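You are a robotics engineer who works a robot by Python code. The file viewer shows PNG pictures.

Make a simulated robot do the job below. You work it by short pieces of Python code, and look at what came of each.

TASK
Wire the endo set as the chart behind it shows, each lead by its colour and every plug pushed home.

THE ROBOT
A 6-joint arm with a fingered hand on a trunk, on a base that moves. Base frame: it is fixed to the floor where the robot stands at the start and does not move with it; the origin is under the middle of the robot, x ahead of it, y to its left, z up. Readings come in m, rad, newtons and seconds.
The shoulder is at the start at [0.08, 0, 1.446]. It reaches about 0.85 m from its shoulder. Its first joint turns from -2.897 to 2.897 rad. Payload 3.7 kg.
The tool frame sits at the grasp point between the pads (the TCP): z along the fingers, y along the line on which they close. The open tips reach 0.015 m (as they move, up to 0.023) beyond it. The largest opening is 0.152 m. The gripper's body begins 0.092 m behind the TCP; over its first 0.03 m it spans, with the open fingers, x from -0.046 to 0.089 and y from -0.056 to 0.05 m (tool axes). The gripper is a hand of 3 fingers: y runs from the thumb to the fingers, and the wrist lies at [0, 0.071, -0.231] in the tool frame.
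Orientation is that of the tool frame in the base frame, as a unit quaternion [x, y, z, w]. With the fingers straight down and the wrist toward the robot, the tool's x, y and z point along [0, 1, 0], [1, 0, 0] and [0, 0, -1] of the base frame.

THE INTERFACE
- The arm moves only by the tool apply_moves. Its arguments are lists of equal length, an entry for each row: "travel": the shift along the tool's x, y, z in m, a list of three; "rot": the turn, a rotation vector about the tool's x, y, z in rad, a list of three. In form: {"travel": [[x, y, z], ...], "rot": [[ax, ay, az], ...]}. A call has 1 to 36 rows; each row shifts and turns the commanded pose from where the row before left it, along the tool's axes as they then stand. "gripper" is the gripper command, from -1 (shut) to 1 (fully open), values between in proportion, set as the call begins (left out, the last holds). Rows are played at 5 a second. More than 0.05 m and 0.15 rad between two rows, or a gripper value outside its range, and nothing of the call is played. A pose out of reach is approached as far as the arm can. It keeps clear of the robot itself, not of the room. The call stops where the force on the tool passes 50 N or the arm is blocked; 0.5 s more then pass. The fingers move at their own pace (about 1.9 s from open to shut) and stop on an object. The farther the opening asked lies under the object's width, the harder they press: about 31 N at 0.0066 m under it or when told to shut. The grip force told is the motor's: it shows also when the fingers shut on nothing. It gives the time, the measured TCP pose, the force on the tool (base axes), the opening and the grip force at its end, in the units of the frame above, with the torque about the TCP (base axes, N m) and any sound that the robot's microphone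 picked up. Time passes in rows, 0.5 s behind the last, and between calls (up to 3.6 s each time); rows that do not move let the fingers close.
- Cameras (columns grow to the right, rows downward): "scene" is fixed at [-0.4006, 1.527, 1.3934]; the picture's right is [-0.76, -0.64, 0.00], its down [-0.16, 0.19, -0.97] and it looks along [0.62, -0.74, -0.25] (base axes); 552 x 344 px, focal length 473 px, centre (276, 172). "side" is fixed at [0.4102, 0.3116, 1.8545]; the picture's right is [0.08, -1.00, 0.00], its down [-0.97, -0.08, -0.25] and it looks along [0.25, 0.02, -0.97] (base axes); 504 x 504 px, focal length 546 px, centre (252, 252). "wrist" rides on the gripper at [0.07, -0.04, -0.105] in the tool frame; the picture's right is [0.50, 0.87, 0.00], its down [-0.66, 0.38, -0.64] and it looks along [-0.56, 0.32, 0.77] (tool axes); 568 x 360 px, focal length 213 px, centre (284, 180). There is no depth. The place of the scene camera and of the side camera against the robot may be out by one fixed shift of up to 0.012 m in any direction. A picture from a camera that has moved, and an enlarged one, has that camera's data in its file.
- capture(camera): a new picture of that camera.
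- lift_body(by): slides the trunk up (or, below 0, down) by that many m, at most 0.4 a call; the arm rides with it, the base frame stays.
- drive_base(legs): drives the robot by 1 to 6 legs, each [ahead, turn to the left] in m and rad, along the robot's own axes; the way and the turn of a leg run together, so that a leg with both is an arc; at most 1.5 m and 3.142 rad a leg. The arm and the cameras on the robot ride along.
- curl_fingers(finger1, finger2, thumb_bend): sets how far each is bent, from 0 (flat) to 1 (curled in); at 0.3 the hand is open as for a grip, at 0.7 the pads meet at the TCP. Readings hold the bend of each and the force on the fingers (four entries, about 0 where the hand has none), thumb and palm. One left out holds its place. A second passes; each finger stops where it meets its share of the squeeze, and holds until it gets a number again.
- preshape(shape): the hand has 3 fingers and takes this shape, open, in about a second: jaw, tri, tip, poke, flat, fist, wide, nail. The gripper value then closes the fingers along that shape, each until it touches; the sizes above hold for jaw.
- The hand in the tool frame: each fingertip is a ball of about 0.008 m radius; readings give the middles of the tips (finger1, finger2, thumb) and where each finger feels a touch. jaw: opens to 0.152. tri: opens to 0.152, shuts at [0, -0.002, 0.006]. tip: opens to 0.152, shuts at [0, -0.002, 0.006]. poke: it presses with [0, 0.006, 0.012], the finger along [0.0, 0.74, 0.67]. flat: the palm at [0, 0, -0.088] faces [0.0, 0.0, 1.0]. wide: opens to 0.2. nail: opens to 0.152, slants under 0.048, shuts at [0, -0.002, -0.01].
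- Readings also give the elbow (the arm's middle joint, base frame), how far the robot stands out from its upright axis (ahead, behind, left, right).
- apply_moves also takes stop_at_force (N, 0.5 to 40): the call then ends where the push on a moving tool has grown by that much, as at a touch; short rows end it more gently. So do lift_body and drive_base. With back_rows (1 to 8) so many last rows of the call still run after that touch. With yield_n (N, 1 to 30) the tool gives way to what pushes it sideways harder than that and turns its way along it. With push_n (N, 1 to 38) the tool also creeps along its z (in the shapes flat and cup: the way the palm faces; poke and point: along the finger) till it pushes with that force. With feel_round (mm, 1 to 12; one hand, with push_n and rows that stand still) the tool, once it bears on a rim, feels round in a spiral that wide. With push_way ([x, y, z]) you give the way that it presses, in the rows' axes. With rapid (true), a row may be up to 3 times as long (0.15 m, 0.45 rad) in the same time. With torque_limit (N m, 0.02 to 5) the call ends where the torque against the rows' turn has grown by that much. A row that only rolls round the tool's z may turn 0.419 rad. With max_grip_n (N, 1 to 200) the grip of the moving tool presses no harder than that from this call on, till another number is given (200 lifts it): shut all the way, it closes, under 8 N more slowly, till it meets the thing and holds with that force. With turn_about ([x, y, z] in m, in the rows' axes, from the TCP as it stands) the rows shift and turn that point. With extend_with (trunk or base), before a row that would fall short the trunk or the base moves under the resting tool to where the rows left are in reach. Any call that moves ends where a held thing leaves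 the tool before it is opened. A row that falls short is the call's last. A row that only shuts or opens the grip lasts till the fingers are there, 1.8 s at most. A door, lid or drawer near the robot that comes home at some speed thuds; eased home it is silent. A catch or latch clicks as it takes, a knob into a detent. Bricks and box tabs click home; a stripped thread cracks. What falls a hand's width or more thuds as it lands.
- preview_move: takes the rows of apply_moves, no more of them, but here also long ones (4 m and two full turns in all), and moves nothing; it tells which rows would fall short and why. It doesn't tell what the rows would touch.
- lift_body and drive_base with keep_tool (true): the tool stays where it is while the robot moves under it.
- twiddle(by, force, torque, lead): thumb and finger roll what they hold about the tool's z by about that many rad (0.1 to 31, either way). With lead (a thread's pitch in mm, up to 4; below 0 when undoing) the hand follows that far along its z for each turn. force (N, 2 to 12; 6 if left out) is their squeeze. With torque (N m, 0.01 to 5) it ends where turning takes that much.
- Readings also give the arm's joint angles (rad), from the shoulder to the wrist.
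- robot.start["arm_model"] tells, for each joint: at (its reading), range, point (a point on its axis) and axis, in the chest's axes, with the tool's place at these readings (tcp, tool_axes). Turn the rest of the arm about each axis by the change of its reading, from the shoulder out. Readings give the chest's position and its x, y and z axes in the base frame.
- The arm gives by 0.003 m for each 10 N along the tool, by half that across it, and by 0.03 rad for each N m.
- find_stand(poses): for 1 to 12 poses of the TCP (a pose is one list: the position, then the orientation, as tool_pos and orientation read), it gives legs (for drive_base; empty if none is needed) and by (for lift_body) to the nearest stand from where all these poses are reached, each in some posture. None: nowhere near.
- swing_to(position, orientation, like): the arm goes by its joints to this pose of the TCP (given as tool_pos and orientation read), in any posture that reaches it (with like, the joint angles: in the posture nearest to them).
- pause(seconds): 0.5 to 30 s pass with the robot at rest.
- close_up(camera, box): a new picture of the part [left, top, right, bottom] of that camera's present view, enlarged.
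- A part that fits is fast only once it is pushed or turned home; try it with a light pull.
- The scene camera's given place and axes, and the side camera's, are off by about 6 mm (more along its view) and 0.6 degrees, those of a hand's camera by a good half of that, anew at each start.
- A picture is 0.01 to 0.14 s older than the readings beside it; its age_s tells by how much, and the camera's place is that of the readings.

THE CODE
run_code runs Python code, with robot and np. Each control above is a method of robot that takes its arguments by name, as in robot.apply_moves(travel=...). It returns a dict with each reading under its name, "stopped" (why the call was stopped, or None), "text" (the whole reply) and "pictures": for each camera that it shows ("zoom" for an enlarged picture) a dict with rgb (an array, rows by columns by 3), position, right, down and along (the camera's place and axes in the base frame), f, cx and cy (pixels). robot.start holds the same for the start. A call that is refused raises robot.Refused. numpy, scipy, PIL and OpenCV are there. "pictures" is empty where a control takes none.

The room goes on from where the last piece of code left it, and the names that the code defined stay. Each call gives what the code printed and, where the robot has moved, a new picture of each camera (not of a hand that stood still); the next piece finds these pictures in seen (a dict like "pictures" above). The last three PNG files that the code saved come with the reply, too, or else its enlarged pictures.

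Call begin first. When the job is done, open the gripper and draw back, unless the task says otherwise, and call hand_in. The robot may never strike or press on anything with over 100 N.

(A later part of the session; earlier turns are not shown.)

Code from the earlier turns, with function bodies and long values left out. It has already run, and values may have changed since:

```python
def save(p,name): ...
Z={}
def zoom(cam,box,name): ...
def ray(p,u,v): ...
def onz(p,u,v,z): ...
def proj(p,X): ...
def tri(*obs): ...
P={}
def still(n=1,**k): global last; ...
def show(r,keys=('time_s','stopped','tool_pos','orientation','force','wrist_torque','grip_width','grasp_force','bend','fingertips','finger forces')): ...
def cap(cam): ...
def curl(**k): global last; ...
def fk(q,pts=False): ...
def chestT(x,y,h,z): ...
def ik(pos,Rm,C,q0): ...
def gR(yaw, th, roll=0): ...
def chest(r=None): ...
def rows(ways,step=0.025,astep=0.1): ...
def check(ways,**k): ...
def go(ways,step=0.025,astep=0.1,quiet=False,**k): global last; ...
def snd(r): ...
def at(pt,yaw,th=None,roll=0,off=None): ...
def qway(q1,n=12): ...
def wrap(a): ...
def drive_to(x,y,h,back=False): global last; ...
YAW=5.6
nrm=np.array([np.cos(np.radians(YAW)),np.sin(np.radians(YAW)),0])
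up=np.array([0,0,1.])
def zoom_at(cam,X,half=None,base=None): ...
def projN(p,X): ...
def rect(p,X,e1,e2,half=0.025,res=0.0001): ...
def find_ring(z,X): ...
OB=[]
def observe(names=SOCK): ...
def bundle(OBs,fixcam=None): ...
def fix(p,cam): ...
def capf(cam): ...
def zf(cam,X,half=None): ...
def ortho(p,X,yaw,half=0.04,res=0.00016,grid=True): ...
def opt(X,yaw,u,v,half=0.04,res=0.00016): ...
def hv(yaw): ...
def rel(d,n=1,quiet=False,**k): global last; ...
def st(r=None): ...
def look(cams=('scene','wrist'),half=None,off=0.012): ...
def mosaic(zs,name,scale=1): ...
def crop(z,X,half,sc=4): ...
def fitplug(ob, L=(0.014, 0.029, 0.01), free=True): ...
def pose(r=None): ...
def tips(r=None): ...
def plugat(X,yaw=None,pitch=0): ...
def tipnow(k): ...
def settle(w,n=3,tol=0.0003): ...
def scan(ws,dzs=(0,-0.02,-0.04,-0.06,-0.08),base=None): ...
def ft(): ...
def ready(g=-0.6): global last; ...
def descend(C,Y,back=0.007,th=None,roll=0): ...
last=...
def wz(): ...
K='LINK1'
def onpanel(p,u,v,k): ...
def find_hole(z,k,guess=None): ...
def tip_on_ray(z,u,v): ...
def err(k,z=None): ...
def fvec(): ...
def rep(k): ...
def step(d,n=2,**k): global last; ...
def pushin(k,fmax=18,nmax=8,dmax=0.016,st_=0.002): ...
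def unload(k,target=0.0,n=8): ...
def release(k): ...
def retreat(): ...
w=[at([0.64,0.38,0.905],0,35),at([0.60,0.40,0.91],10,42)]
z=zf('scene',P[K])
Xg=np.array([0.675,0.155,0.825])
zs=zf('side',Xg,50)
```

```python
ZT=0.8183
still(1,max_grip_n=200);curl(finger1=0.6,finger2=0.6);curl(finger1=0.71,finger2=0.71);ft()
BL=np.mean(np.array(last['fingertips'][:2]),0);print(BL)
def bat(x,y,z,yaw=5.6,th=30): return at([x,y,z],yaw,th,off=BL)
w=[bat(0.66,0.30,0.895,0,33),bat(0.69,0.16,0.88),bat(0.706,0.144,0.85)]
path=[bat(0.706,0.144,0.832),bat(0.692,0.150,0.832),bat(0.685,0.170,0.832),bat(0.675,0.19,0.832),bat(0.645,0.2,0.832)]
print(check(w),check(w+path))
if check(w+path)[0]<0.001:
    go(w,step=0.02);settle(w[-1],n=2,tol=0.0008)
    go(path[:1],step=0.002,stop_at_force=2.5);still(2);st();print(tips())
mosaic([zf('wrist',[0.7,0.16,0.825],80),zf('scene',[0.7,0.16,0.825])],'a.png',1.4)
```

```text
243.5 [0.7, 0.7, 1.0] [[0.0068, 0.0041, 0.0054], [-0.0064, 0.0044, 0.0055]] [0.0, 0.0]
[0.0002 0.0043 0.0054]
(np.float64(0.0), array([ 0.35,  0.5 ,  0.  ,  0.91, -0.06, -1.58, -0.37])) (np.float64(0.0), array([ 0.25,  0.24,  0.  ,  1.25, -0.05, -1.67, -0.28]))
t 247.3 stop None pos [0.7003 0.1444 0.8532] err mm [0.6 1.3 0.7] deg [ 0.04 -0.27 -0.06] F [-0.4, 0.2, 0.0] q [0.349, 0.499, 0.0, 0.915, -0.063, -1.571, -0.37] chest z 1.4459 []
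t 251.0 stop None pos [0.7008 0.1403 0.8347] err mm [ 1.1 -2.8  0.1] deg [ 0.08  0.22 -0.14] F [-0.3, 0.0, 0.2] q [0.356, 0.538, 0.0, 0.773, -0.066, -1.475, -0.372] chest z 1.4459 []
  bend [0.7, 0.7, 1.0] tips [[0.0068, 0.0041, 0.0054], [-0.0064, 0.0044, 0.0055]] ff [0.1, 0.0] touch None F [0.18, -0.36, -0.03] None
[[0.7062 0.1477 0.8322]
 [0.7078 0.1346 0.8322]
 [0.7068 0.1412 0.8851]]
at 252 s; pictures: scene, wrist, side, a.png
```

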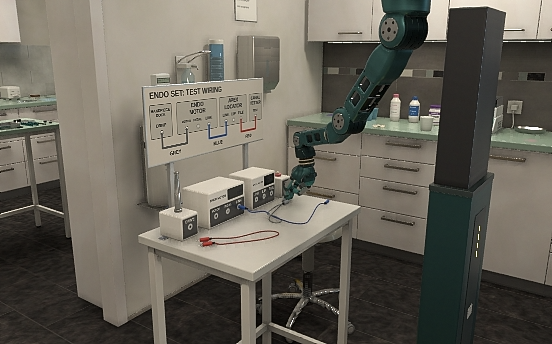

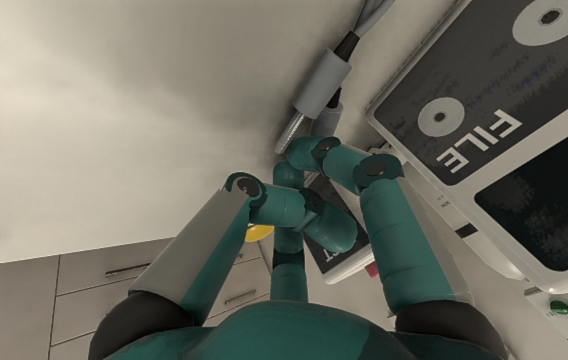

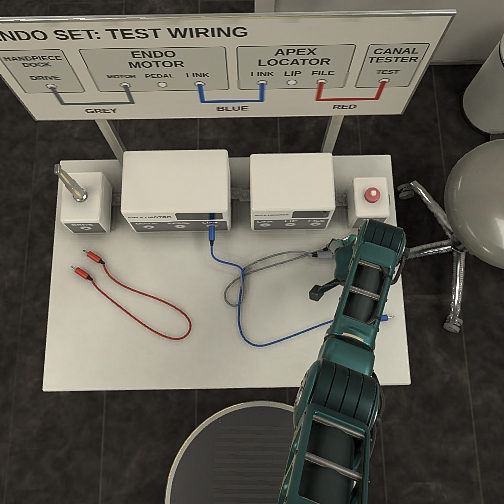

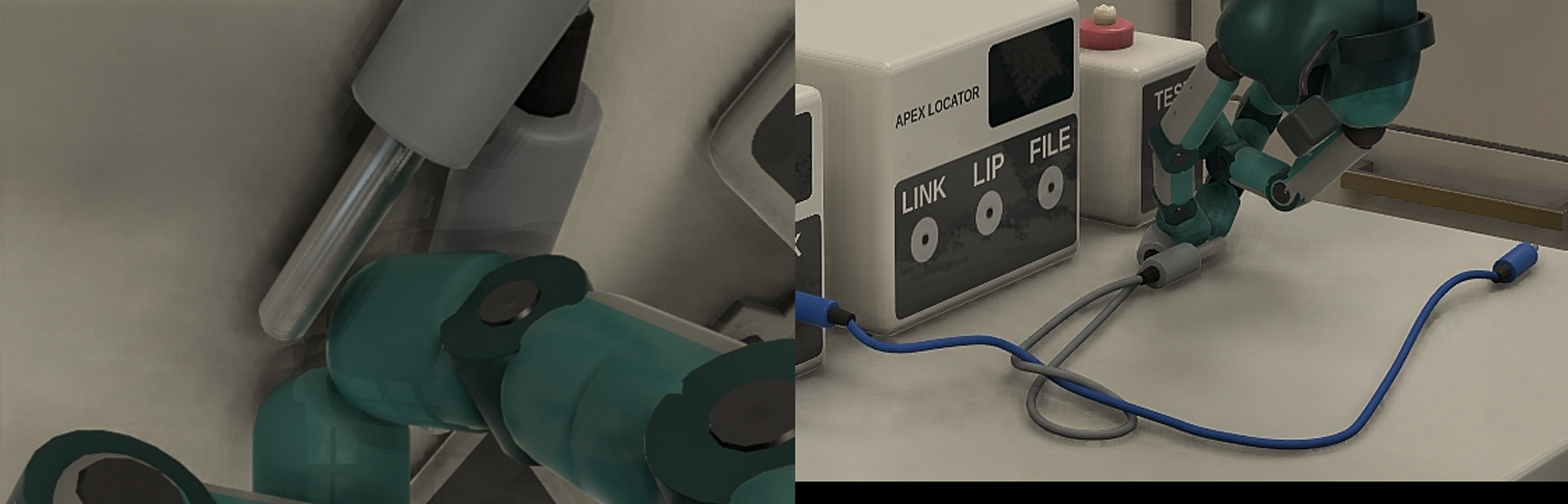

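```python
path=[bat(0.702,0.149,0.8318),bat(0.692,0.156,0.8318),bat(0.684,0.170,0.8318)]
go(path,step=0.003,stop_at_force=4);st()
z1=zf('wrist',[0.68,0.18,0.825],100)
if not last['stopped']:
    go([bat(0.678,0.19,0.8318),bat(0.668,0.20,0.8318)],step=0.003,stop_at_force=4);st()
mosaic([z1,zf('wrist',[0.67,0.18,0.825],100),zf('scene',[0.67,0.18,0.825])],'a.png')
```

```text
t 255.0 stop None pos [0.6777 0.1709 0.8334] err mm [ 0.   1.7 -0.9] deg [-0.07 -0.14  0.18] F [1.4, -0.4, 2.4] q [0.298, 0.405, 0.0, 1.0, -0.059, -1.566, -0.325] chest z 1.4459 []
  bend [0.7, 0.71, 1.0] tips [[0.0064, 0.0044, 0.0051], [-0.0054, 0.0038, 0.0048]] ff [0.0, 0.1] touch None F [1.4, -0.4, 2.4] None
t 258.1 stop None pos [0.6605 0.1989 0.8338] err mm [-1.1 -0.3 -0.6] deg [-0.16 -0.2   0.19] F [1.0, -1.4, 3.2] q [0.243, 0.319, 0.0, 1.138, -0.051, -1.621, -0.271] chest z 1.4459 []
  bend [0.7, 0.7, 1.0] tips [[0.0075, 0.0049, 0.006], [-0.0064, 0.0035, 0.0065]] ff [0.0, 0.1] touch None F [1.0, -1.4, 3.2] None
at 258 s; pictures: scene, wrist, side, a.png
```

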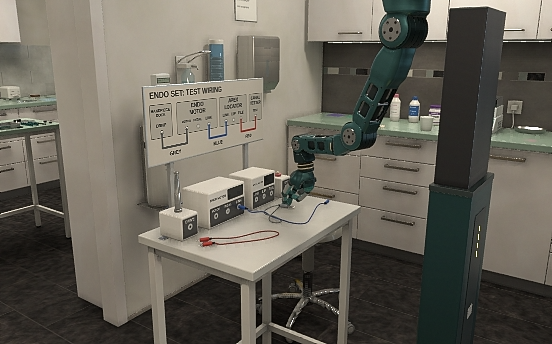

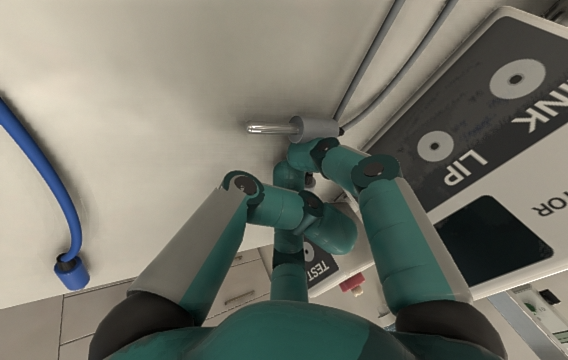

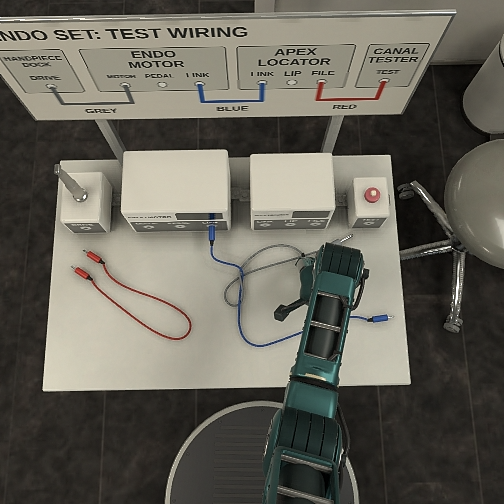

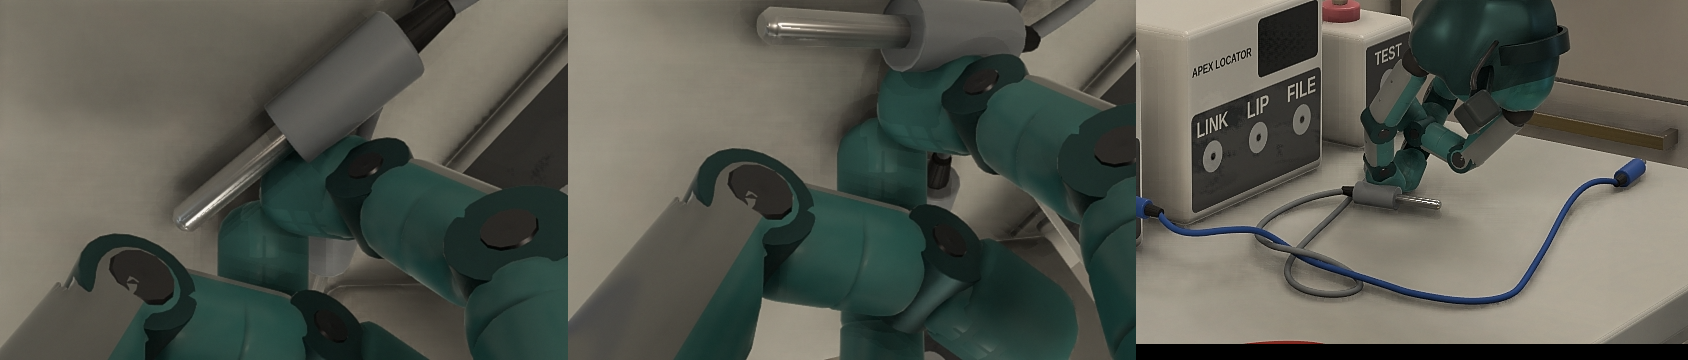

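```python
rel([0.002,-0.004,0.004],n=2);rel([0,0,0.03],n=4,stop_at_force=3)
w=[bat(0.63,0.12,0.90,-20,35),bat(0.60,0.03,0.90,-40,35)];print(check(w));go(w)
Xg=np.array([0.66,0.22,0.8255]);zs=zf('side',Xg,60)
mosaic([ortho(zs,Xg,0,half=0.10,res=0.00025)],'a.png')
```

```text
t 259.0 None [0.6614, 0.1941, 0.8375] F [0.2, 0.3, -0.5] ff [0.0, 0.1] []
t 260.6 None [0.6624, 0.1962, 0.8682] F [0.1, -1.0, 0.3] ff [0.0, 0.0] []
(np.float64(0.0), array([ 0.58,  0.21,  0.  ,  1.54,  0.02, -1.84,  0.19]))
t 262.9 stop None pos [0.596  0.0301 0.9031] err mm [ 1.2 -4.   1.1] deg [ 0.18 -0.55  0.14] F [-0.4, 0.2, -0.2] q [0.586, 0.215, 0.0, 1.531, 0.023, -1.826, 0.183] chest z 1.4464 []
at 263 s; pictures: scene, wrist, side, a.png
```

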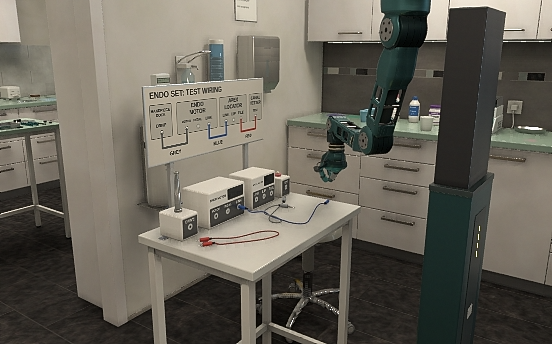

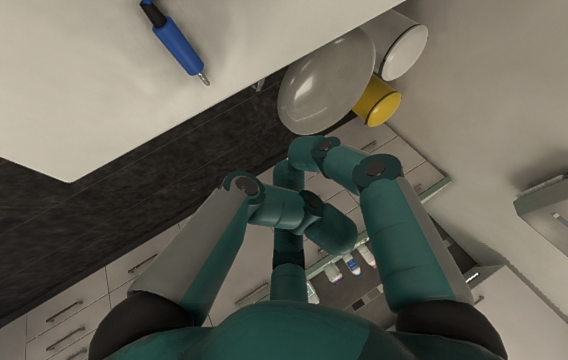

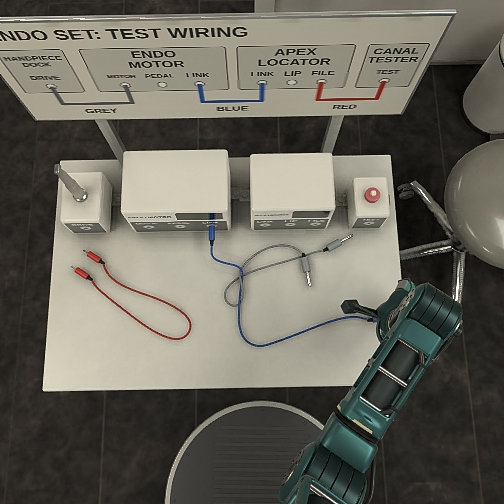

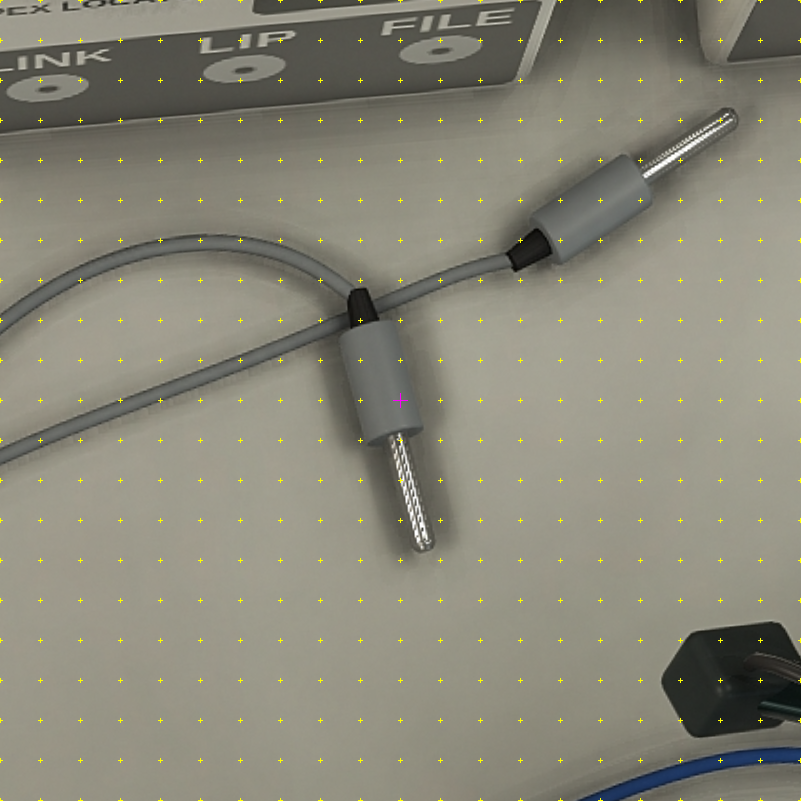

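```python
G2=opt(Xg,0,381,382,0.10,0.00025);Y2=-166;print(G2,opt(Xg,0,591,208,0.10,0.00025))
def ins(k,d,th=22): return at(P[k]-nrm*(0.0205-d),YAW,th)
tests={'rev':at([0.66,0.224,0.83],14,15),'rev_up':at([0.66,0.224,0.855],14,17),'place':at([0.61,0.215,0.83],119,15),'g2':at([0.61,0.22,0.83],-60),'sweep':bat(0.715,0.195,0.832),
'Mpre':ins('MOTOR',-0.045),'M':ins('MOTOR',0.012),'Dpre':ins('DRIVE',-0.045),'D':ins('DRIVE',0.012),'r1':at([0.643,0.627,0.83],63),'r2':at([0.61,0.645,0.83],63),'stage':at([0.5,0.6,0.85],40),'L2pre':ins('LINK2',-0.03),'L2':ins('LINK2',0.012),'b2':at([0.57,0.09,0.83],-85)}
def scanb(base,zs,tests):
    for z in zs:
        C=chestT(*base,z);out=[]
        for k,(p,M) in tests.items():
            q,e=ik(p,M,C,[0,0.7,0,0.8,0,-1.5,0]);out.append('%s:%s'%(k,('%.2f/%.2f'%(q[3],q[5]) if e<0.0005 else 'X%.0f(%.2f/%.2f)'%(e*1000,q[3],q[5]))))
        print(base,z,' '.join(out))
scanb((0.17,0.39,0.08),[1.475,1.445,1.42,1.40],tests)
scanb((0.16,0.48,0.08),[1.445,1.42],tests)
scanb((0.134,0.256,0.07),[1.445],tests)
```

```text
[0.6645 0.2248 0.8255] [0.708  0.1723 0.8255]
(0.17, 0.39, 0.08) 1.475 rev:X4(0.24/-1.30) rev_up:0.70/-1.57 place:0.86/-0.91 g2:1.02/-1.52 sweep:X2(0.24/-1.12) Mpre:1.11/-1.72 M:0.69/-1.55 Dpre:0.82/-1.58 D:X10(0.24/-1.27) r1:0.57/-1.33 r2:0.78/-1.44 stage:1.50/-1.74 L2pre:0.93/-1.64 L2:0.52/-1.46 b2:0.68/-1.36
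(0.17, 0.39, 0.08) 1.445 rev:0.68/-1.60 rev_up:0.93/-1.73 place:1.06/-1.06 g2:1.20/-1.65 sweep:0.72/-1.43 Mpre:1.26/-1.85 M:0.92/-1.72 Dpre:1.02/-1.73 D:0.51/-1.50 r1:0.86/-1.53 r2:1.00/-1.60 stage:1.63/-1.86 L2pre:1.11/-1.78 L2:0.82/-1.66 b2:0.93/-1.54
(0.17, 0.39, 0.08) 1.42 rev:0.88/-1.74 rev_up:1.07/-1.84 place:1.19/-1.16 g2:1.32/-1.76 sweep:0.90/-1.57 Mpre:1.37/-1.95 M:1.06/-1.84 Dpre:1.15/-1.84 D:0.76/-1.68 r1:1.02/-1.66 r2:1.14/-1.71 stage:1.73/-1.95 L2pre:1.23/-1.89 L2:0.97/-1.79 b2:1.08/-1.65
(0.17, 0.39, 0.08) 1.4 rev:1.00/-1.83 rev_up:1.16/-1.93 place:1.29/-1.24 g2:1.41/-1.84 sweep:1.01/-1.67 Mpre:X3(1.45/-2.01) M:1.16/-1.92 Dpre:1.24/-1.92 D:0.89/-1.78 r1:1.13/-1.75 r2:1.24/-1.80 stage:X3(1.80/-2.01) L2pre:1.31/-1.97 L2:1.08/-1.88 b2:1.18/-1.74
(0.16, 0.48, 0.08) 1.445 rev:X18(0.24/-1.30) rev_up:X3(0.24/-1.35) place:0.59/-0.81 g2:0.88/-1.56 sweep:X21(0.24/-1.13) Mpre:1.31/-1.87 M:0.98/-1.75 Dpre:1.22/-1.83 D:0.86/-1.69 r1:1.03/-1.57 r2:1.18/-1.63 stage:1.74/-1.85 L2pre:0.83/-1.64 L2:X2(0.24/-1.34) b2:X13(0.24/-1.19)
(0.16, 0.48, 0.08) 1.42 rev:X7(0.24/-1.37) rev_up:0.60/-1.59 place:0.82/-0.97 g2:1.04/-1.68 sweep:X9(0.24/-1.20) Mpre:1.41/-1.97 M:1.11/-1.86 Dpre:1.33/-1.93 D:1.01/-1.81 r1:1.17/-1.68 r2:1.30/-1.73 stage:1.84/-1.94 L2pre:0.99/-1.77 L2:0.63/-1.61 b2:X1(0.24/-1.27)
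(0.134, 0.256, 0.07) 1.445 rev:0.63/-1.64 rev_up:0.91/-1.78 place:1.08/-1.18 g2:1.17/-1.57 sweep:0.80/-1.49 Mpre:0.55/-1.52 M:X26(0.24/-1.29) Dpre:X34(0.24/-1.24) D:X63(0.24/-1.18) r1:X41(0.24/-1.16) r2:X32(0.24/-1.18) stage:1.11/-1.72 L2pre:0.93/-1.73 L2:0.41/-1.48 b2:1.17/-1.55
at 263 s; pictures: none, as the robot has not moved
```

```python
def tuck():
    x,y,h=last['robot x, y, heading'];X=np.array([x,y,0])+hv(np.degrees(h))*0.44;X[2]=0.90
    w=[at(X,np.degrees(h),40)];c=check(w);print(c)
    if c[0]<0.001: go(w)
    print(last['stands out']);return c[0]<0.001
if tuck(): drive_to(0.172,0.40,0.07)
```

```text
(np.float64(0.0), array([-0.01, -0.1 ,  0.  ,  1.82, -0.  , -1.72,  0.01]))
t 265.6 stop None pos [0.5731 0.2957 0.8851] err mm [-0.9  5.7 -0.7] deg [-0.38  0.44 -0.41] F [-0.1, -0.3, -0.1] q [-0.038, -0.093, 0.0, 1.815, -0.007, -1.73, 0.044] chest z 1.4463 []
[0.46, 0.268, 0.304, 0.304]
None [0.1707, 0.3982, 0.077] [0.608, 0.4356, 0.8859] [0.1705, 0.3967, 1.4453] []
at 273 s; pictures: scene, wrist, side
```

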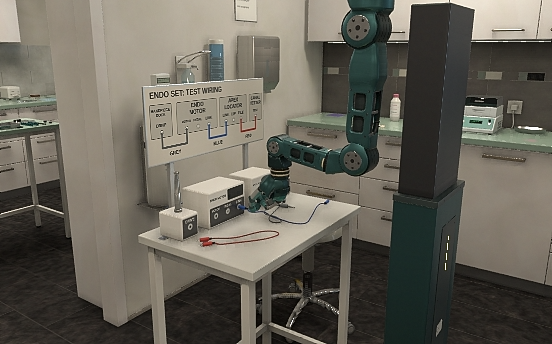

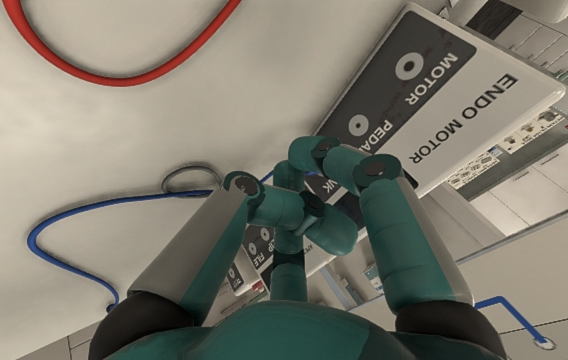

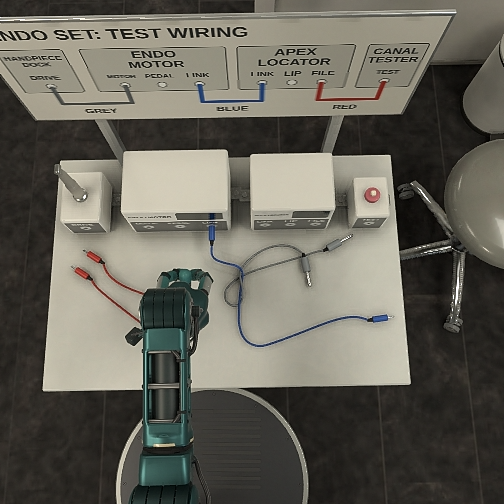

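```python
ZP=0.8243
d1=fix(Z['d1'],'side')
def plug2(p,a,b,z=None):
    z=ZP if z is None else z
    A=onz(p,*a,z);B=onz(p,*b,z);return (A+B)/2,np.degrees(np.arctan2(*(B-A)[1::-1])),np.linalg.norm(A-B)
R1,YR1,_=plug2(d1,(280,369),(214,329));R2,YR2,_=plug2(d1,(211,459),(146,418));print(R1,YR1,R2,YR2)
last=robot.lift_body(by=-0.012)
curl(finger1=0.625,finger2=0.625)
PINc=np.array([0,0.0084,0.006])
for pt,y,t in [([0.62,0.46,0.885],5,35),([0.61,0.55,0.885],10,35),([0.62,0.50,0.885],35,33),([0.61,0.58,0.88],40,32)]:
    w=[at(pt,y,t,off=PINc)];c=check(w)
    if c[0]>0.001: print('skip',pt,c);continue
    go(w,quiet=True);still(2);print(pt,last['stopped'],observe())
w=[at(R2+[0,0,0.04],YR2,28,off=PINc)];print(check(w));go(w);still(2)
zw=zf('wrist',R2,80)
mosaic([ortho(d1,R2,YR2),ortho(zw,R2,YR2)],'o.png')
CAM2,S2=bundle(OB)
```

```text
[0.6474 0.6326 0.8243] 63.64531874302319 [0.6143 0.6512 0.8243] 62.941671595594954
[0.62, 0.46, 0.885] None [('MOTOR', 19.9)]
[0.61, 0.55, 0.885] None [('DRIVE', 20.1), ('MOTOR', 20.0)]
[0.62, 0.5, 0.885] None [('DRIVE', 20.3)]
[0.61, 0.58, 0.88] None []
(np.float64(0.0), array([-0.45,  0.29,  0.  ,  1.36, -0.12, -1.82, -0.59]))
t 283.3 stop None pos [0.6101 0.6441 0.8685] err mm [0.4 2.  2.8] deg [ 0.11 -0.17  0.08] F [-0.5, -0.1, 0.4] q [-0.454, 0.286, 0.0, 1.363, -0.115, -1.824, -0.59] chest z 1.4362 []
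cam [-0.0021  0.0009  0.0024  0.0008 -0.0085 -0.0089 20.0885] [0.0009 0.0009 0.0006 0.0022 0.0032 0.0016 0.047 ]
DRIVE [0.6943 0.6485 0.8571] d [-0.8949  2.2795 -0.976 ] sd [1.0906 0.7262 1.0726]
FILE [0.738  0.212  0.8562] d [ 0.7299 -0.7407 -0.734 ] sd [0.7273 0.8534 0.9301]
LINK1 [0.7183 0.4089 0.8571] d [ 0.8832 -0.0698 -0.4104] sd [0.6874 0.6385 0.9434]
LINK2 [0.7287 0.3078 0.8571] d [ 0.1963 -0.2897 -0.0219] sd [0.4104 0.5791 0.8709]
LIP [0.7327 0.2604 0.8569] d [-0.5521  0.0289 -0.2187] sd [0.7012 0.7864 0.9468]
MOTOR [0.7064 0.5288 0.8568] d [-0.1844  1.3057 -0.9897] sd [0.7013 0.627  0.9897]
PEDAL [0.7127 0.4689 0.8563] d [ 0.8834 -0.1464 -0.7022] sd [0.6883 0.5761 0.97  ]
rms [1.0374 0.9512 0.5113]
at 284 s; pictures: scene, wrist, side, o.png
```

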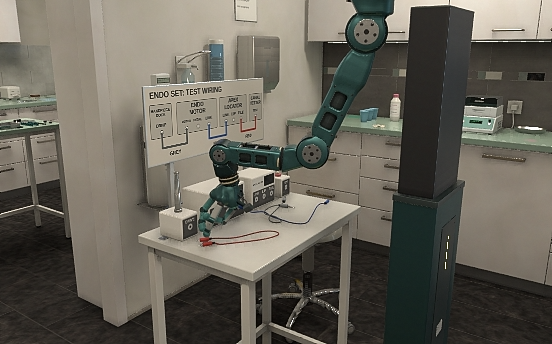

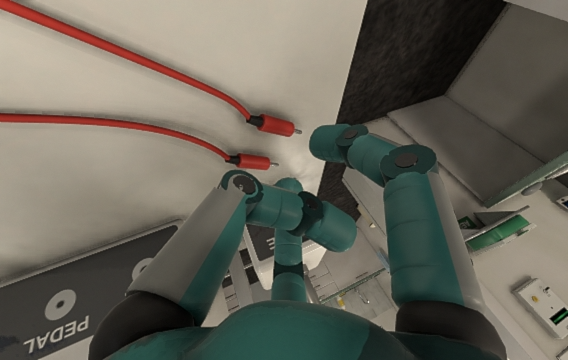

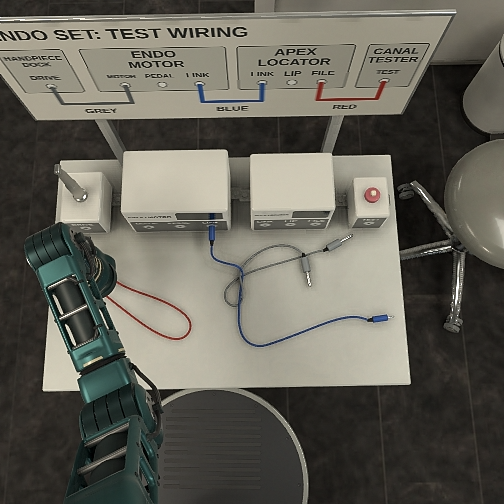

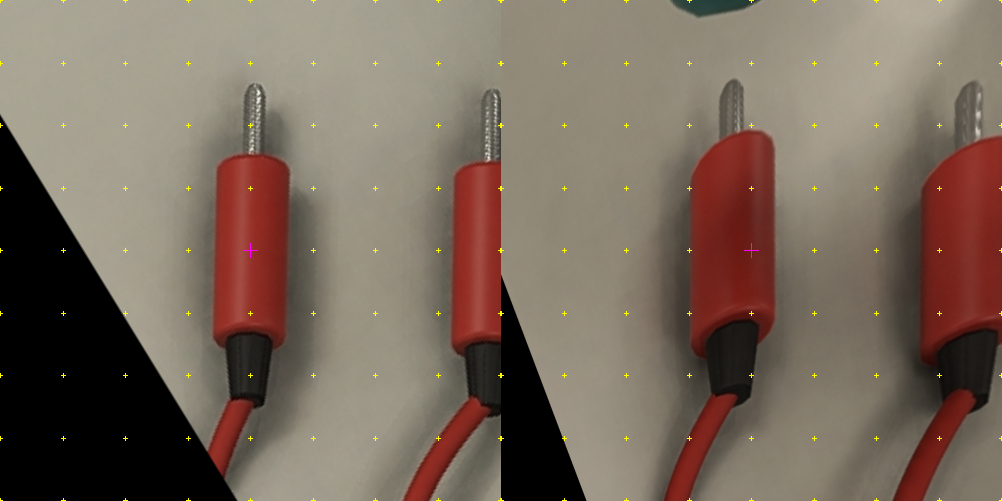

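```python
CAM=CAM2
for k in S2: P[k]=S2[k]
def weak_pick(C,Y,back=0.0):
    G=np.array(C)-hv(Y)*back
    w=[at([G[0],G[1],0.848],Y,28,off=PINc)];c=check(w+[at([G[0],G[1],0.83],Y,28,off=PINc)])
    if c[0]>0.001: print('ik',c);return False
    go(w,step=0.012,quiet=True);still(1);settle(w[0],n=1,tol=0.001)
    go([at([G[0],G[1],0.826],Y,28,off=PINc)],step=0.002,stop_at_force=2.5);still(1);T=tips();print(T[:2]);st()
    if T[:2,2].mean()>0.834: print('stopped high');return False
    rel([0,0,0.0015],quiet=True,max_grip_n=30)
    curl(finger1=0.73,finger2=0.73);st();curl(finger1=0.73,finger2=0.73);st()
    rel([0,0,0.006],n=3,quiet=True);st()
    return min(last['finger forces'][:2])>2
def weak_place(C,Y):
    w=[at([C[0],C[1],0.838],Y,28,off=PINc)];c=check(w)
    if c[0]>0.001: print('ik',c);return False
    go(w,step=0.008,astep=0.05,stop_at_force=5);st()
    if last['stopped']: return False
    go([at([C[0],C[1],0.826],Y,28,off=PINc)],step=0.002,stop_at_force=2,quiet=True)
    rel([0,0,0.001],quiet=True);curl(finger1=0.62,finger2=0.62);st()
    rel([0,0,0.006],n=2,quiet=True);rel([0,0,0.025],n=3,quiet=True);return True
R2=opt(R2,YR2,237,248);R1=R1+ (opt(R2,YR2,237,248)-R2);YR2=62.5
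ok=weak_pick(R2,YR2)
mosaic([zf('wrist',R2,70),zf('scene',R2)],'a.png')
```

```text
t 287.7 stop stopped in row 11: the force on the tool changed by as much as was asked; the commanded pose now lies on the row's line, as far along as the tool got pos [0.6086 0.6431 0.8302] err mm [ 0.7 -0.3  2.8] deg [ 0.05 -0.07 -0.08] F [-0.6, 0.6, 0.7] q [-0.457, 0.293, 0.0, 1.213, -0.11, -1.681, -0.56] chest z 1.4362 []
[[0.5971 0.6647 0.831 ]
 [0.6337 0.6454 0.83  ]]
  bend [0.62, 0.62, 1.0] tips [[0.0202, 0.0126, 0.0057], [-0.0212, 0.0119, 0.0065]] ff [1.0, 0.1] touch [[0.0218, 0.0072, 0.0163], None, None] F [-0.38, 0.39, 0.77] None
  bend [0.68, 0.68, 1.0] tips [[0.0097, 0.0057, 0.0069], [-0.0114, 0.0061, 0.0069]] ff [9.1, 9.7] touch [[0.0055, 0.005, 0.0098], [-0.0066, 0.0051, 0.009], None] F [-0.01, 0.28, 2.04] None
  bend [0.68, 0.68, 1.0] tips [[0.0101, 0.0061, 0.0059], [-0.0114, 0.0061, 0.0069]] ff [10.0, 10.1] touch [[0.004, 0.005, 0.0077], [-0.006, 0.0052, 0.0088], None] F [0.54, 0.85, 4.21] None
  bend [0.68, 0.68, 1.0] tips [[0.0101, 0.0061, 0.0059], [-0.0106, 0.0062, 0.0068]] ff [7.9, 7.7] touch [[0.0045, 0.0039, 0.0096], [-0.0048, 0.0042, 0.009], None] F [0.3, 0.3, -0.1] None
at 292 s; pictures: scene, wrist, side, a.png
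```

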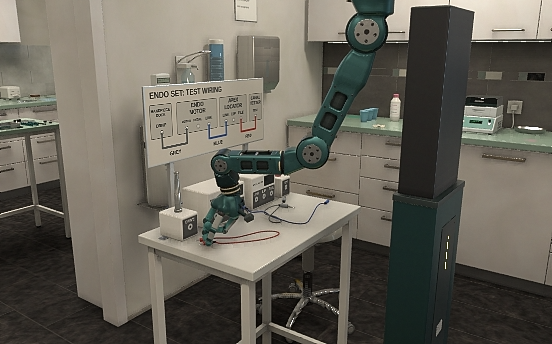

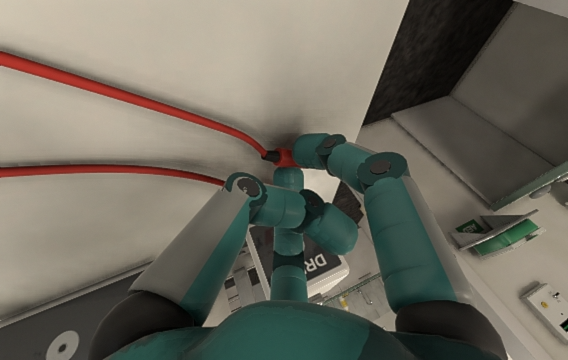

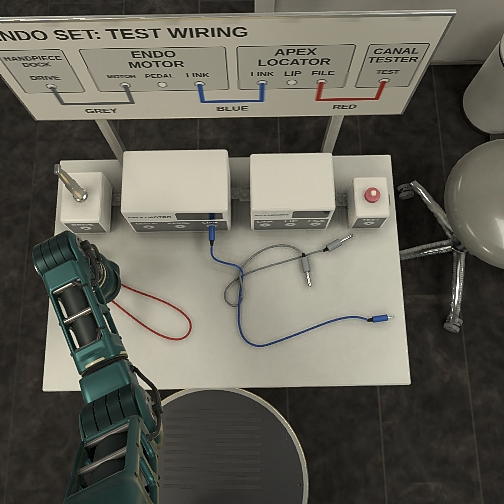

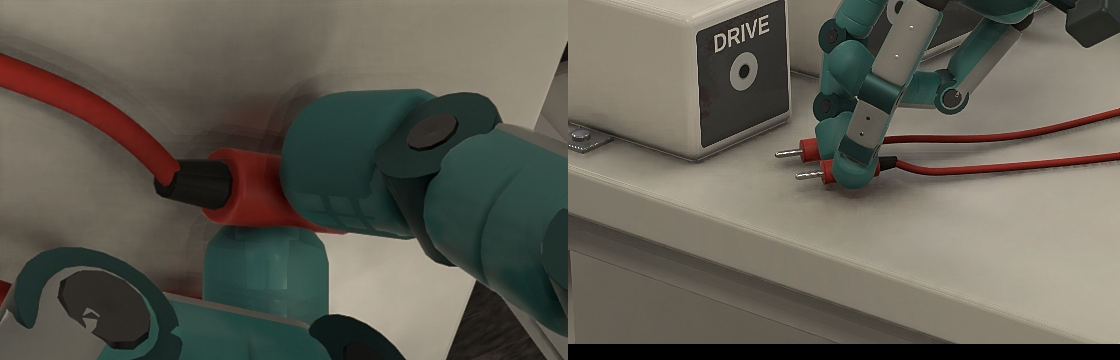

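```python
ok=weak_place([0.465,0.635],78)
if ok:
    R1=opt([0.6474,0.6326,ZP],63.6,238,250)
    w=[at(R1+[-0.005,-0.003,0.04],63.6,28,off=PINc)];print(check(w));go(w);still(2)
    zw=zf('wrist',R1,80);mosaic([ortho(zw,R1,63.6),zf('scene',[0.55,0.63,0.83],60)],'o.png')
```

```text
t 297.8 stop None pos [0.4635 0.6265 0.8398] err mm [0.6 1.5 0.5] deg [-0.25  0.17  0.24] F [-0.3, -0.3, 0.1] q [-0.644, -0.082, 0.0, 1.721, -0.131, -1.808, -0.665] chest z 1.4362 []
  bend [0.68, 0.68, 1.0] tips [[0.0101, 0.0061, 0.0059], [-0.0101, 0.0063, 0.0067]] ff [7.7, 7.7] touch [[0.0051, 0.0033, 0.0093], [-0.0049, 0.0043, 0.0087], None] F [-0.3, -0.3, 0.1] None
  bend [0.62, 0.62, 1.0] tips [[0.0208, 0.0122, 0.0056], [-0.0216, 0.0121, 0.0064]] ff [0.1, 0.1] touch None F [0.01, 0.05, -0.01] None
(np.float64(0.0), array([-0.37,  0.33,  0.  ,  1.29, -0.13, -1.78, -0.68]))
t 304.3 stop None pos [0.6385 0.6222 0.8674] err mm [2.4 0.9 1.7] deg [-0.09  0.14 -0.06] F [0.6, 0.2, 0.0] q [-0.375, 0.333, 0.0, 1.293, -0.131, -1.791, -0.674] chest z 1.4364 []
at 305 s; pictures: scene, wrist, side, o.png
```

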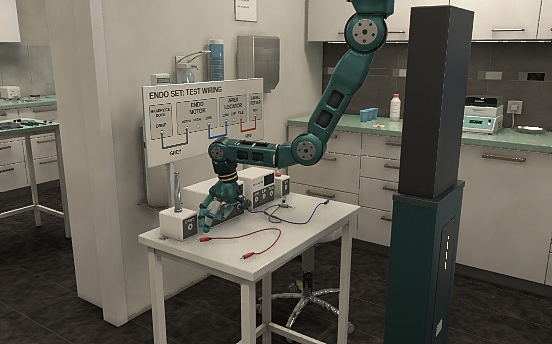

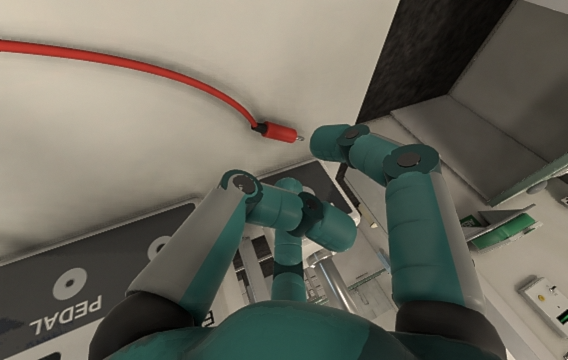

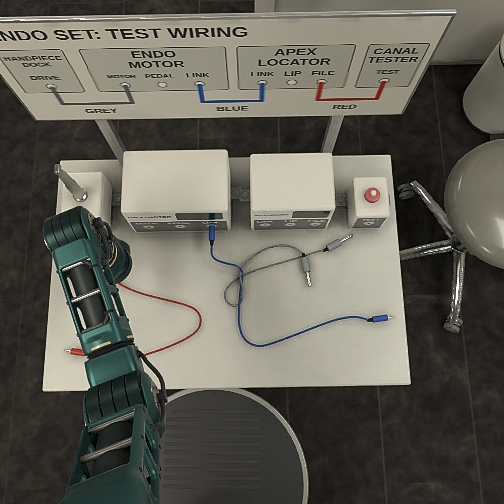

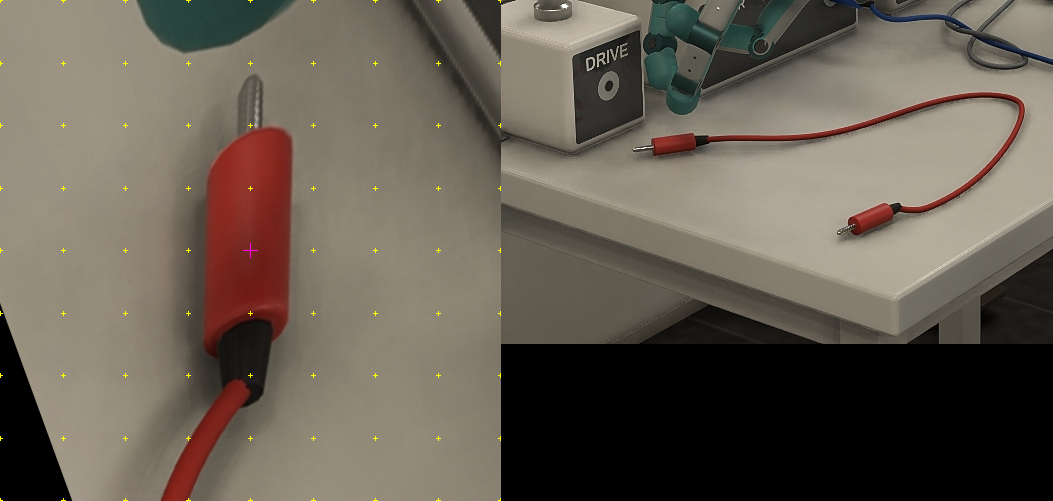

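```python
R1=opt(R1,63.6,249,246)
ok=weak_pick(R1,62)
if ok: ok=weak_place([0.535,0.648],78)
if ok:
    w=[at([0.60,0.42,0.90],20,35,off=PINc),at([0.63,0.25,0.90],14,32,off=PINc)];print(check(w));go(w)
    ready()
```

```text
t 308.7 stop stopped in row 11: the force on the tool changed by as much as was asked; the commanded pose now lies on the row's line, as far along as the tool got pos [0.6413 0.626  0.8304] err mm [0.3 1.  3. ] deg [ 0.15 -0.02 -0.  ] F [-0.6, 0.9, 1.7] q [-0.38, 0.365, 0.0, 1.101, -0.12, -1.632, -0.623] chest z 1.4343 []
[[0.6287 0.6468 0.8304]
 [0.6633 0.6264 0.8315]]
  bend [0.62, 0.62, 1.0] tips [[0.0198, 0.0124, 0.0063], [-0.0203, 0.0115, 0.0044]] ff [0.7, 0.0] touch [[0.0218, 0.0073, 0.0149], None, None] F [0.12, 0.2, 1.44] None
  bend [0.68, 0.67, 1.0] tips [[0.0105, 0.0062, 0.0065], [-0.0109, 0.0053, 0.0075]] ff [9.4, 9.0] touch [[0.0054, 0.0056, 0.0098], [-0.0061, 0.005, 0.0089], None] F [-0.33, 0.03, 2.52] None
  bend [0.68, 0.68, 1.0] tips [[0.0105, 0.0062, 0.0065], [-0.0103, 0.0059, 0.0064]] ff [12.9, 12.9] touch [[0.005, 0.0036, 0.0087], [-0.0052, 0.0049, 0.0086], None] F [-0.57, 0.35, 5.79] None
  bend [0.68, 0.68, 1.0] tips [[0.0105, 0.0062, 0.0065], [-0.0103, 0.0059, 0.0064]] ff [9.9, 10.1] touch [[0.0044, 0.0066, 0.0122], [-0.0047, 0.0063, 0.0118], None] F [0.7, -0.1, -0.6] None
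t 317.6 stop None pos [0.5329 0.6389 0.8389] err mm [-0.   0.9 -0.5] deg [ 0.06  0.05 -0.02] F [-0.8, 0.6, -0.3] q [-0.531, 0.099, 0.0, 1.513, -0.143, -1.763, -0.768] chest z 1.4364 []
  bend [0.68, 0.68, 1.0] tips [[0.0086, 0.0053, 0.0062], [-0.0103, 0.0059, 0.0064]] ff [10.3, 10.4] touch [[0.0051, 0.0072, 0.0137], [-0.0046, 0.0071, 0.0127], None] F [-0.8, 0.6, -0.3] None
  bend [0.62, 0.62, 1.0] tips [[0.0212, 0.0123, 0.0051], [-0.0206, 0.0116, 0.0065]] ff [0.0, 0.0] touch None F [0.01, 0.09, 0.19] None
(np.float64(0.0), array([ 0.58,  0.17,  0.  ,  1.64, -0.1 , -1.91, -0.77]))
t 326.6 stop None pos [0.6181 0.2456 0.9015] err mm [-1.9 -1.9  0.8] deg [0.03 0.03 0.19] F [0.0, 0.2, 0.3] q [0.586, 0.164, 0.0, 1.649, -0.101, -1.911, -0.787] chest z 1.4364 []
332.2 [0.68, 0.68, 1.0] [[0.0198, 0.0131, -0.0101], [-0.0202, 0.0121, -0.0098]] [0.0, 0.0]
at 332 s; pictures: scene, wrist, side
```

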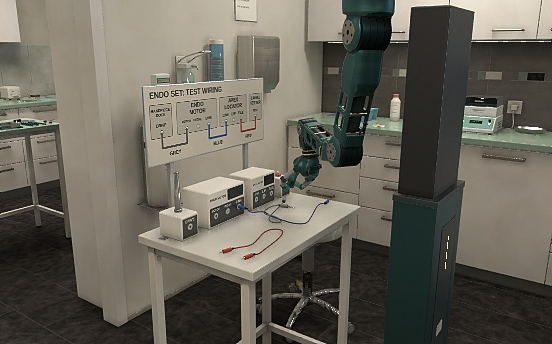

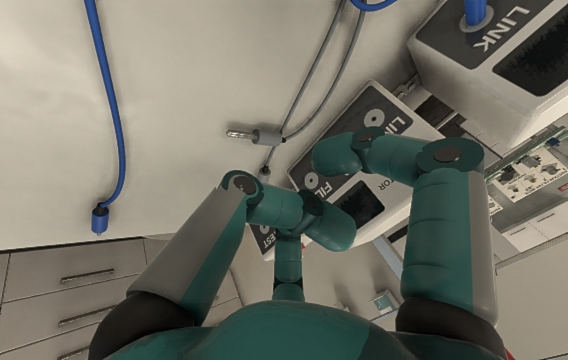

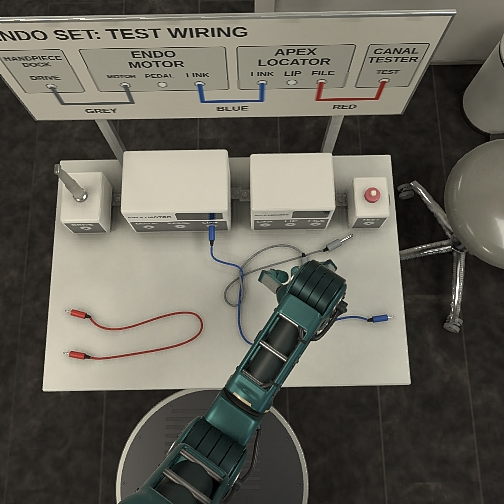

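```python
ZG=0.8258
zw=zf('wrist',G2,70);o1=ortho(zw,[G2[0],G2[1],ZG],14)
descend(G2,14,back=0.003,th=17)
mosaic([o1,zf('wrist',G2,80),zf('scene',G2)],'a.png')
```

```text
t 334.1 stop None pos [0.6595 0.2241 0.8341] err mm [ 1.8  1.  -0.1] deg [-0.13 -0.05 -0.18] F [0.1, 0.2, -0.8] q [0.487, 0.496, 0.0, 0.913, -0.244, -1.723, -0.651] chest z 1.4364 []
t 338.4 stop stopped in row 13: the force on the tool changed by as much as was asked; the commanded pose now lies on the row's line, as far along as the tool got pos [0.657  0.2215 0.8163] err mm [-0.7 -1.6  5.1] deg [-0.13 -0.09 -0.17] F [-0.3, -0.3, 0.7] q [0.492, 0.518, 0.0, 0.799, -0.243, -1.637, -0.634] chest z 1.4364 []
  bend [0.68, 0.68, 1.0] tips [[0.0211, 0.0123, -0.0094], [-0.0202, 0.0121, -0.0098]] ff [0.3, 0.5] touch [[0.018, 0.0054, -0.0028], [-0.0182, 0.0042, -0.0023], None] F [0.36, -0.05, 0.69] None
[[0.6606 0.2443 0.8289]
 [0.6702 0.2041 0.8293]
 [0.672  0.2249 0.864 ]]
at 339 s; pictures: scene, wrist, side, a.png
```

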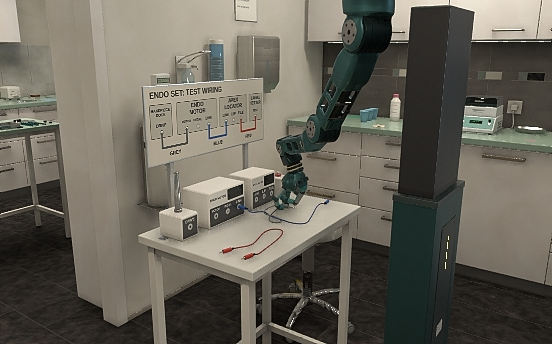

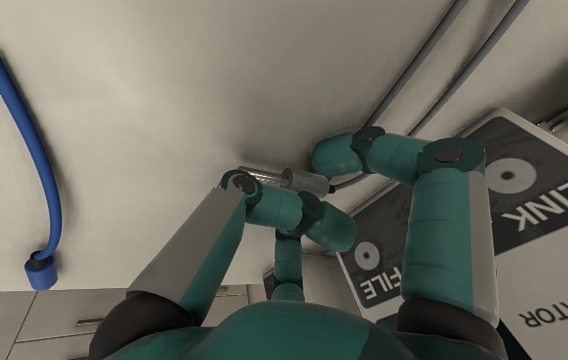

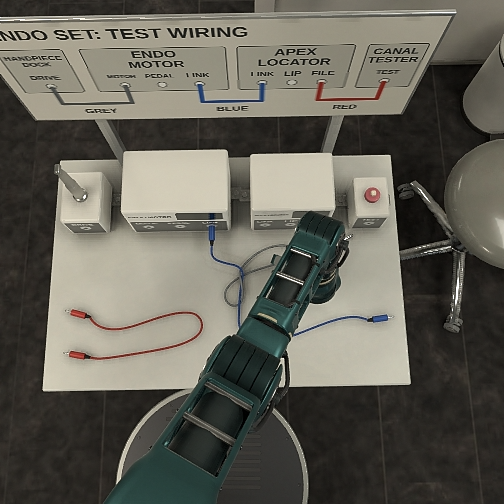

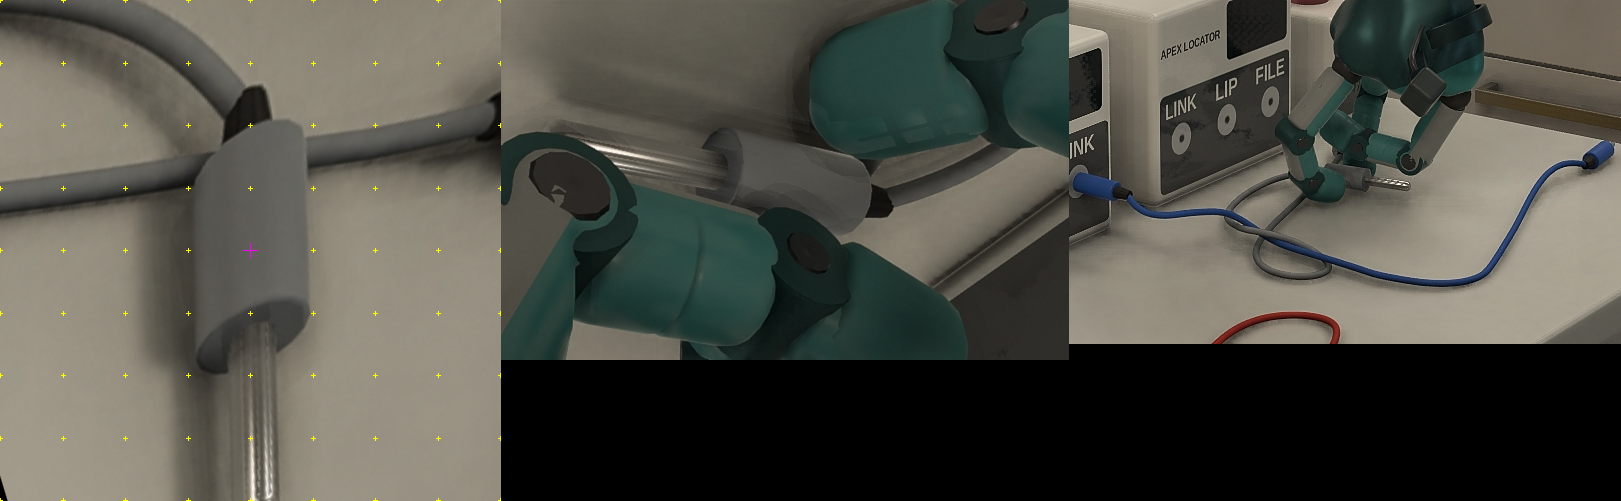

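```python
def grip():
    still(1,max_grip_n=5);curl(finger1=0.93,finger2=0.93);st()
    still(1,max_grip_n=200);curl(finger1=0.93,finger2=0.93);st()
    rel([0,0,0.006],n=3,quiet=True);st()
    return min(last['finger forces'][:2])>4
if grip():
    w=[at([0.655,0.223,0.843],14,17),at([0.625,0.225,0.843],60,17),at([0.612,0.225,0.84],130,17)];c=check(w);print(c)
    if c[0]<0.001:
        go(w,step=0.008,astep=0.07);st()
mosaic([zf('wrist',[0.612,0.225,0.835],80),zf('scene',[0.62,0.22,0.83])],'a.png')
```

```text
bend [0.7, 0.7, 1.0] tips [[0.0168, 0.0106, -0.0115], [-0.0165, 0.0103, -0.011]] ff [0.4, 0.6] touch [[0.0148, 0.0032, -0.0037], [-0.0137, 0.0031, -0.0032], None] F [0.33, -0.03, 1.41] None
  bend [0.72, 0.73, 1.0] tips [[0.0129, 0.0074, -0.0096], [-0.0126, 0.0073, -0.0101]] ff [17.1, 18.9] touch [[0.007, 0.0069, -0.0077], [-0.0068, 0.0056, -0.0062], None] F [-0.11, -0.07, 2.79] None
  bend [0.72, 0.73, 1.0] tips [[0.0129, 0.0074, -0.0096], [-0.0126, 0.0073, -0.0101]] ff [16.3, 17.1] touch [[0.0062, 0.0077, -0.0078], [-0.0073, 0.0074, -0.0075], None] F [0.4, -0.4, 0.3] None
(np.float64(0.0), array([ 0.54,  0.35,  0.  ,  1.13, -0.18, -1.11, -2.68]))
t 350.0 stop None pos [0.6166 0.2225 0.8257] err mm [ 2.   0.5 -0.5] deg [-0.05  0.11  0.26] F [-0.8, 0.5, -0.3] q [0.536, 0.361, 0.0, 1.108, -0.175, -1.107, -2.683] chest z 1.4363 []
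  bend [0.72, 0.73, 1.0] tips [[0.0129, 0.0074, -0.0096], [-0.0126, 0.0073, -0.0101]] ff [16.0, 16.6] touch [[0.0072, 0.0079, -0.0078], [-0.0073, 0.0081, -0.008], None] F [-0.8, 0.5, -0.3] None
at 350 s; pictures: scene, wrist, side, a.png
```

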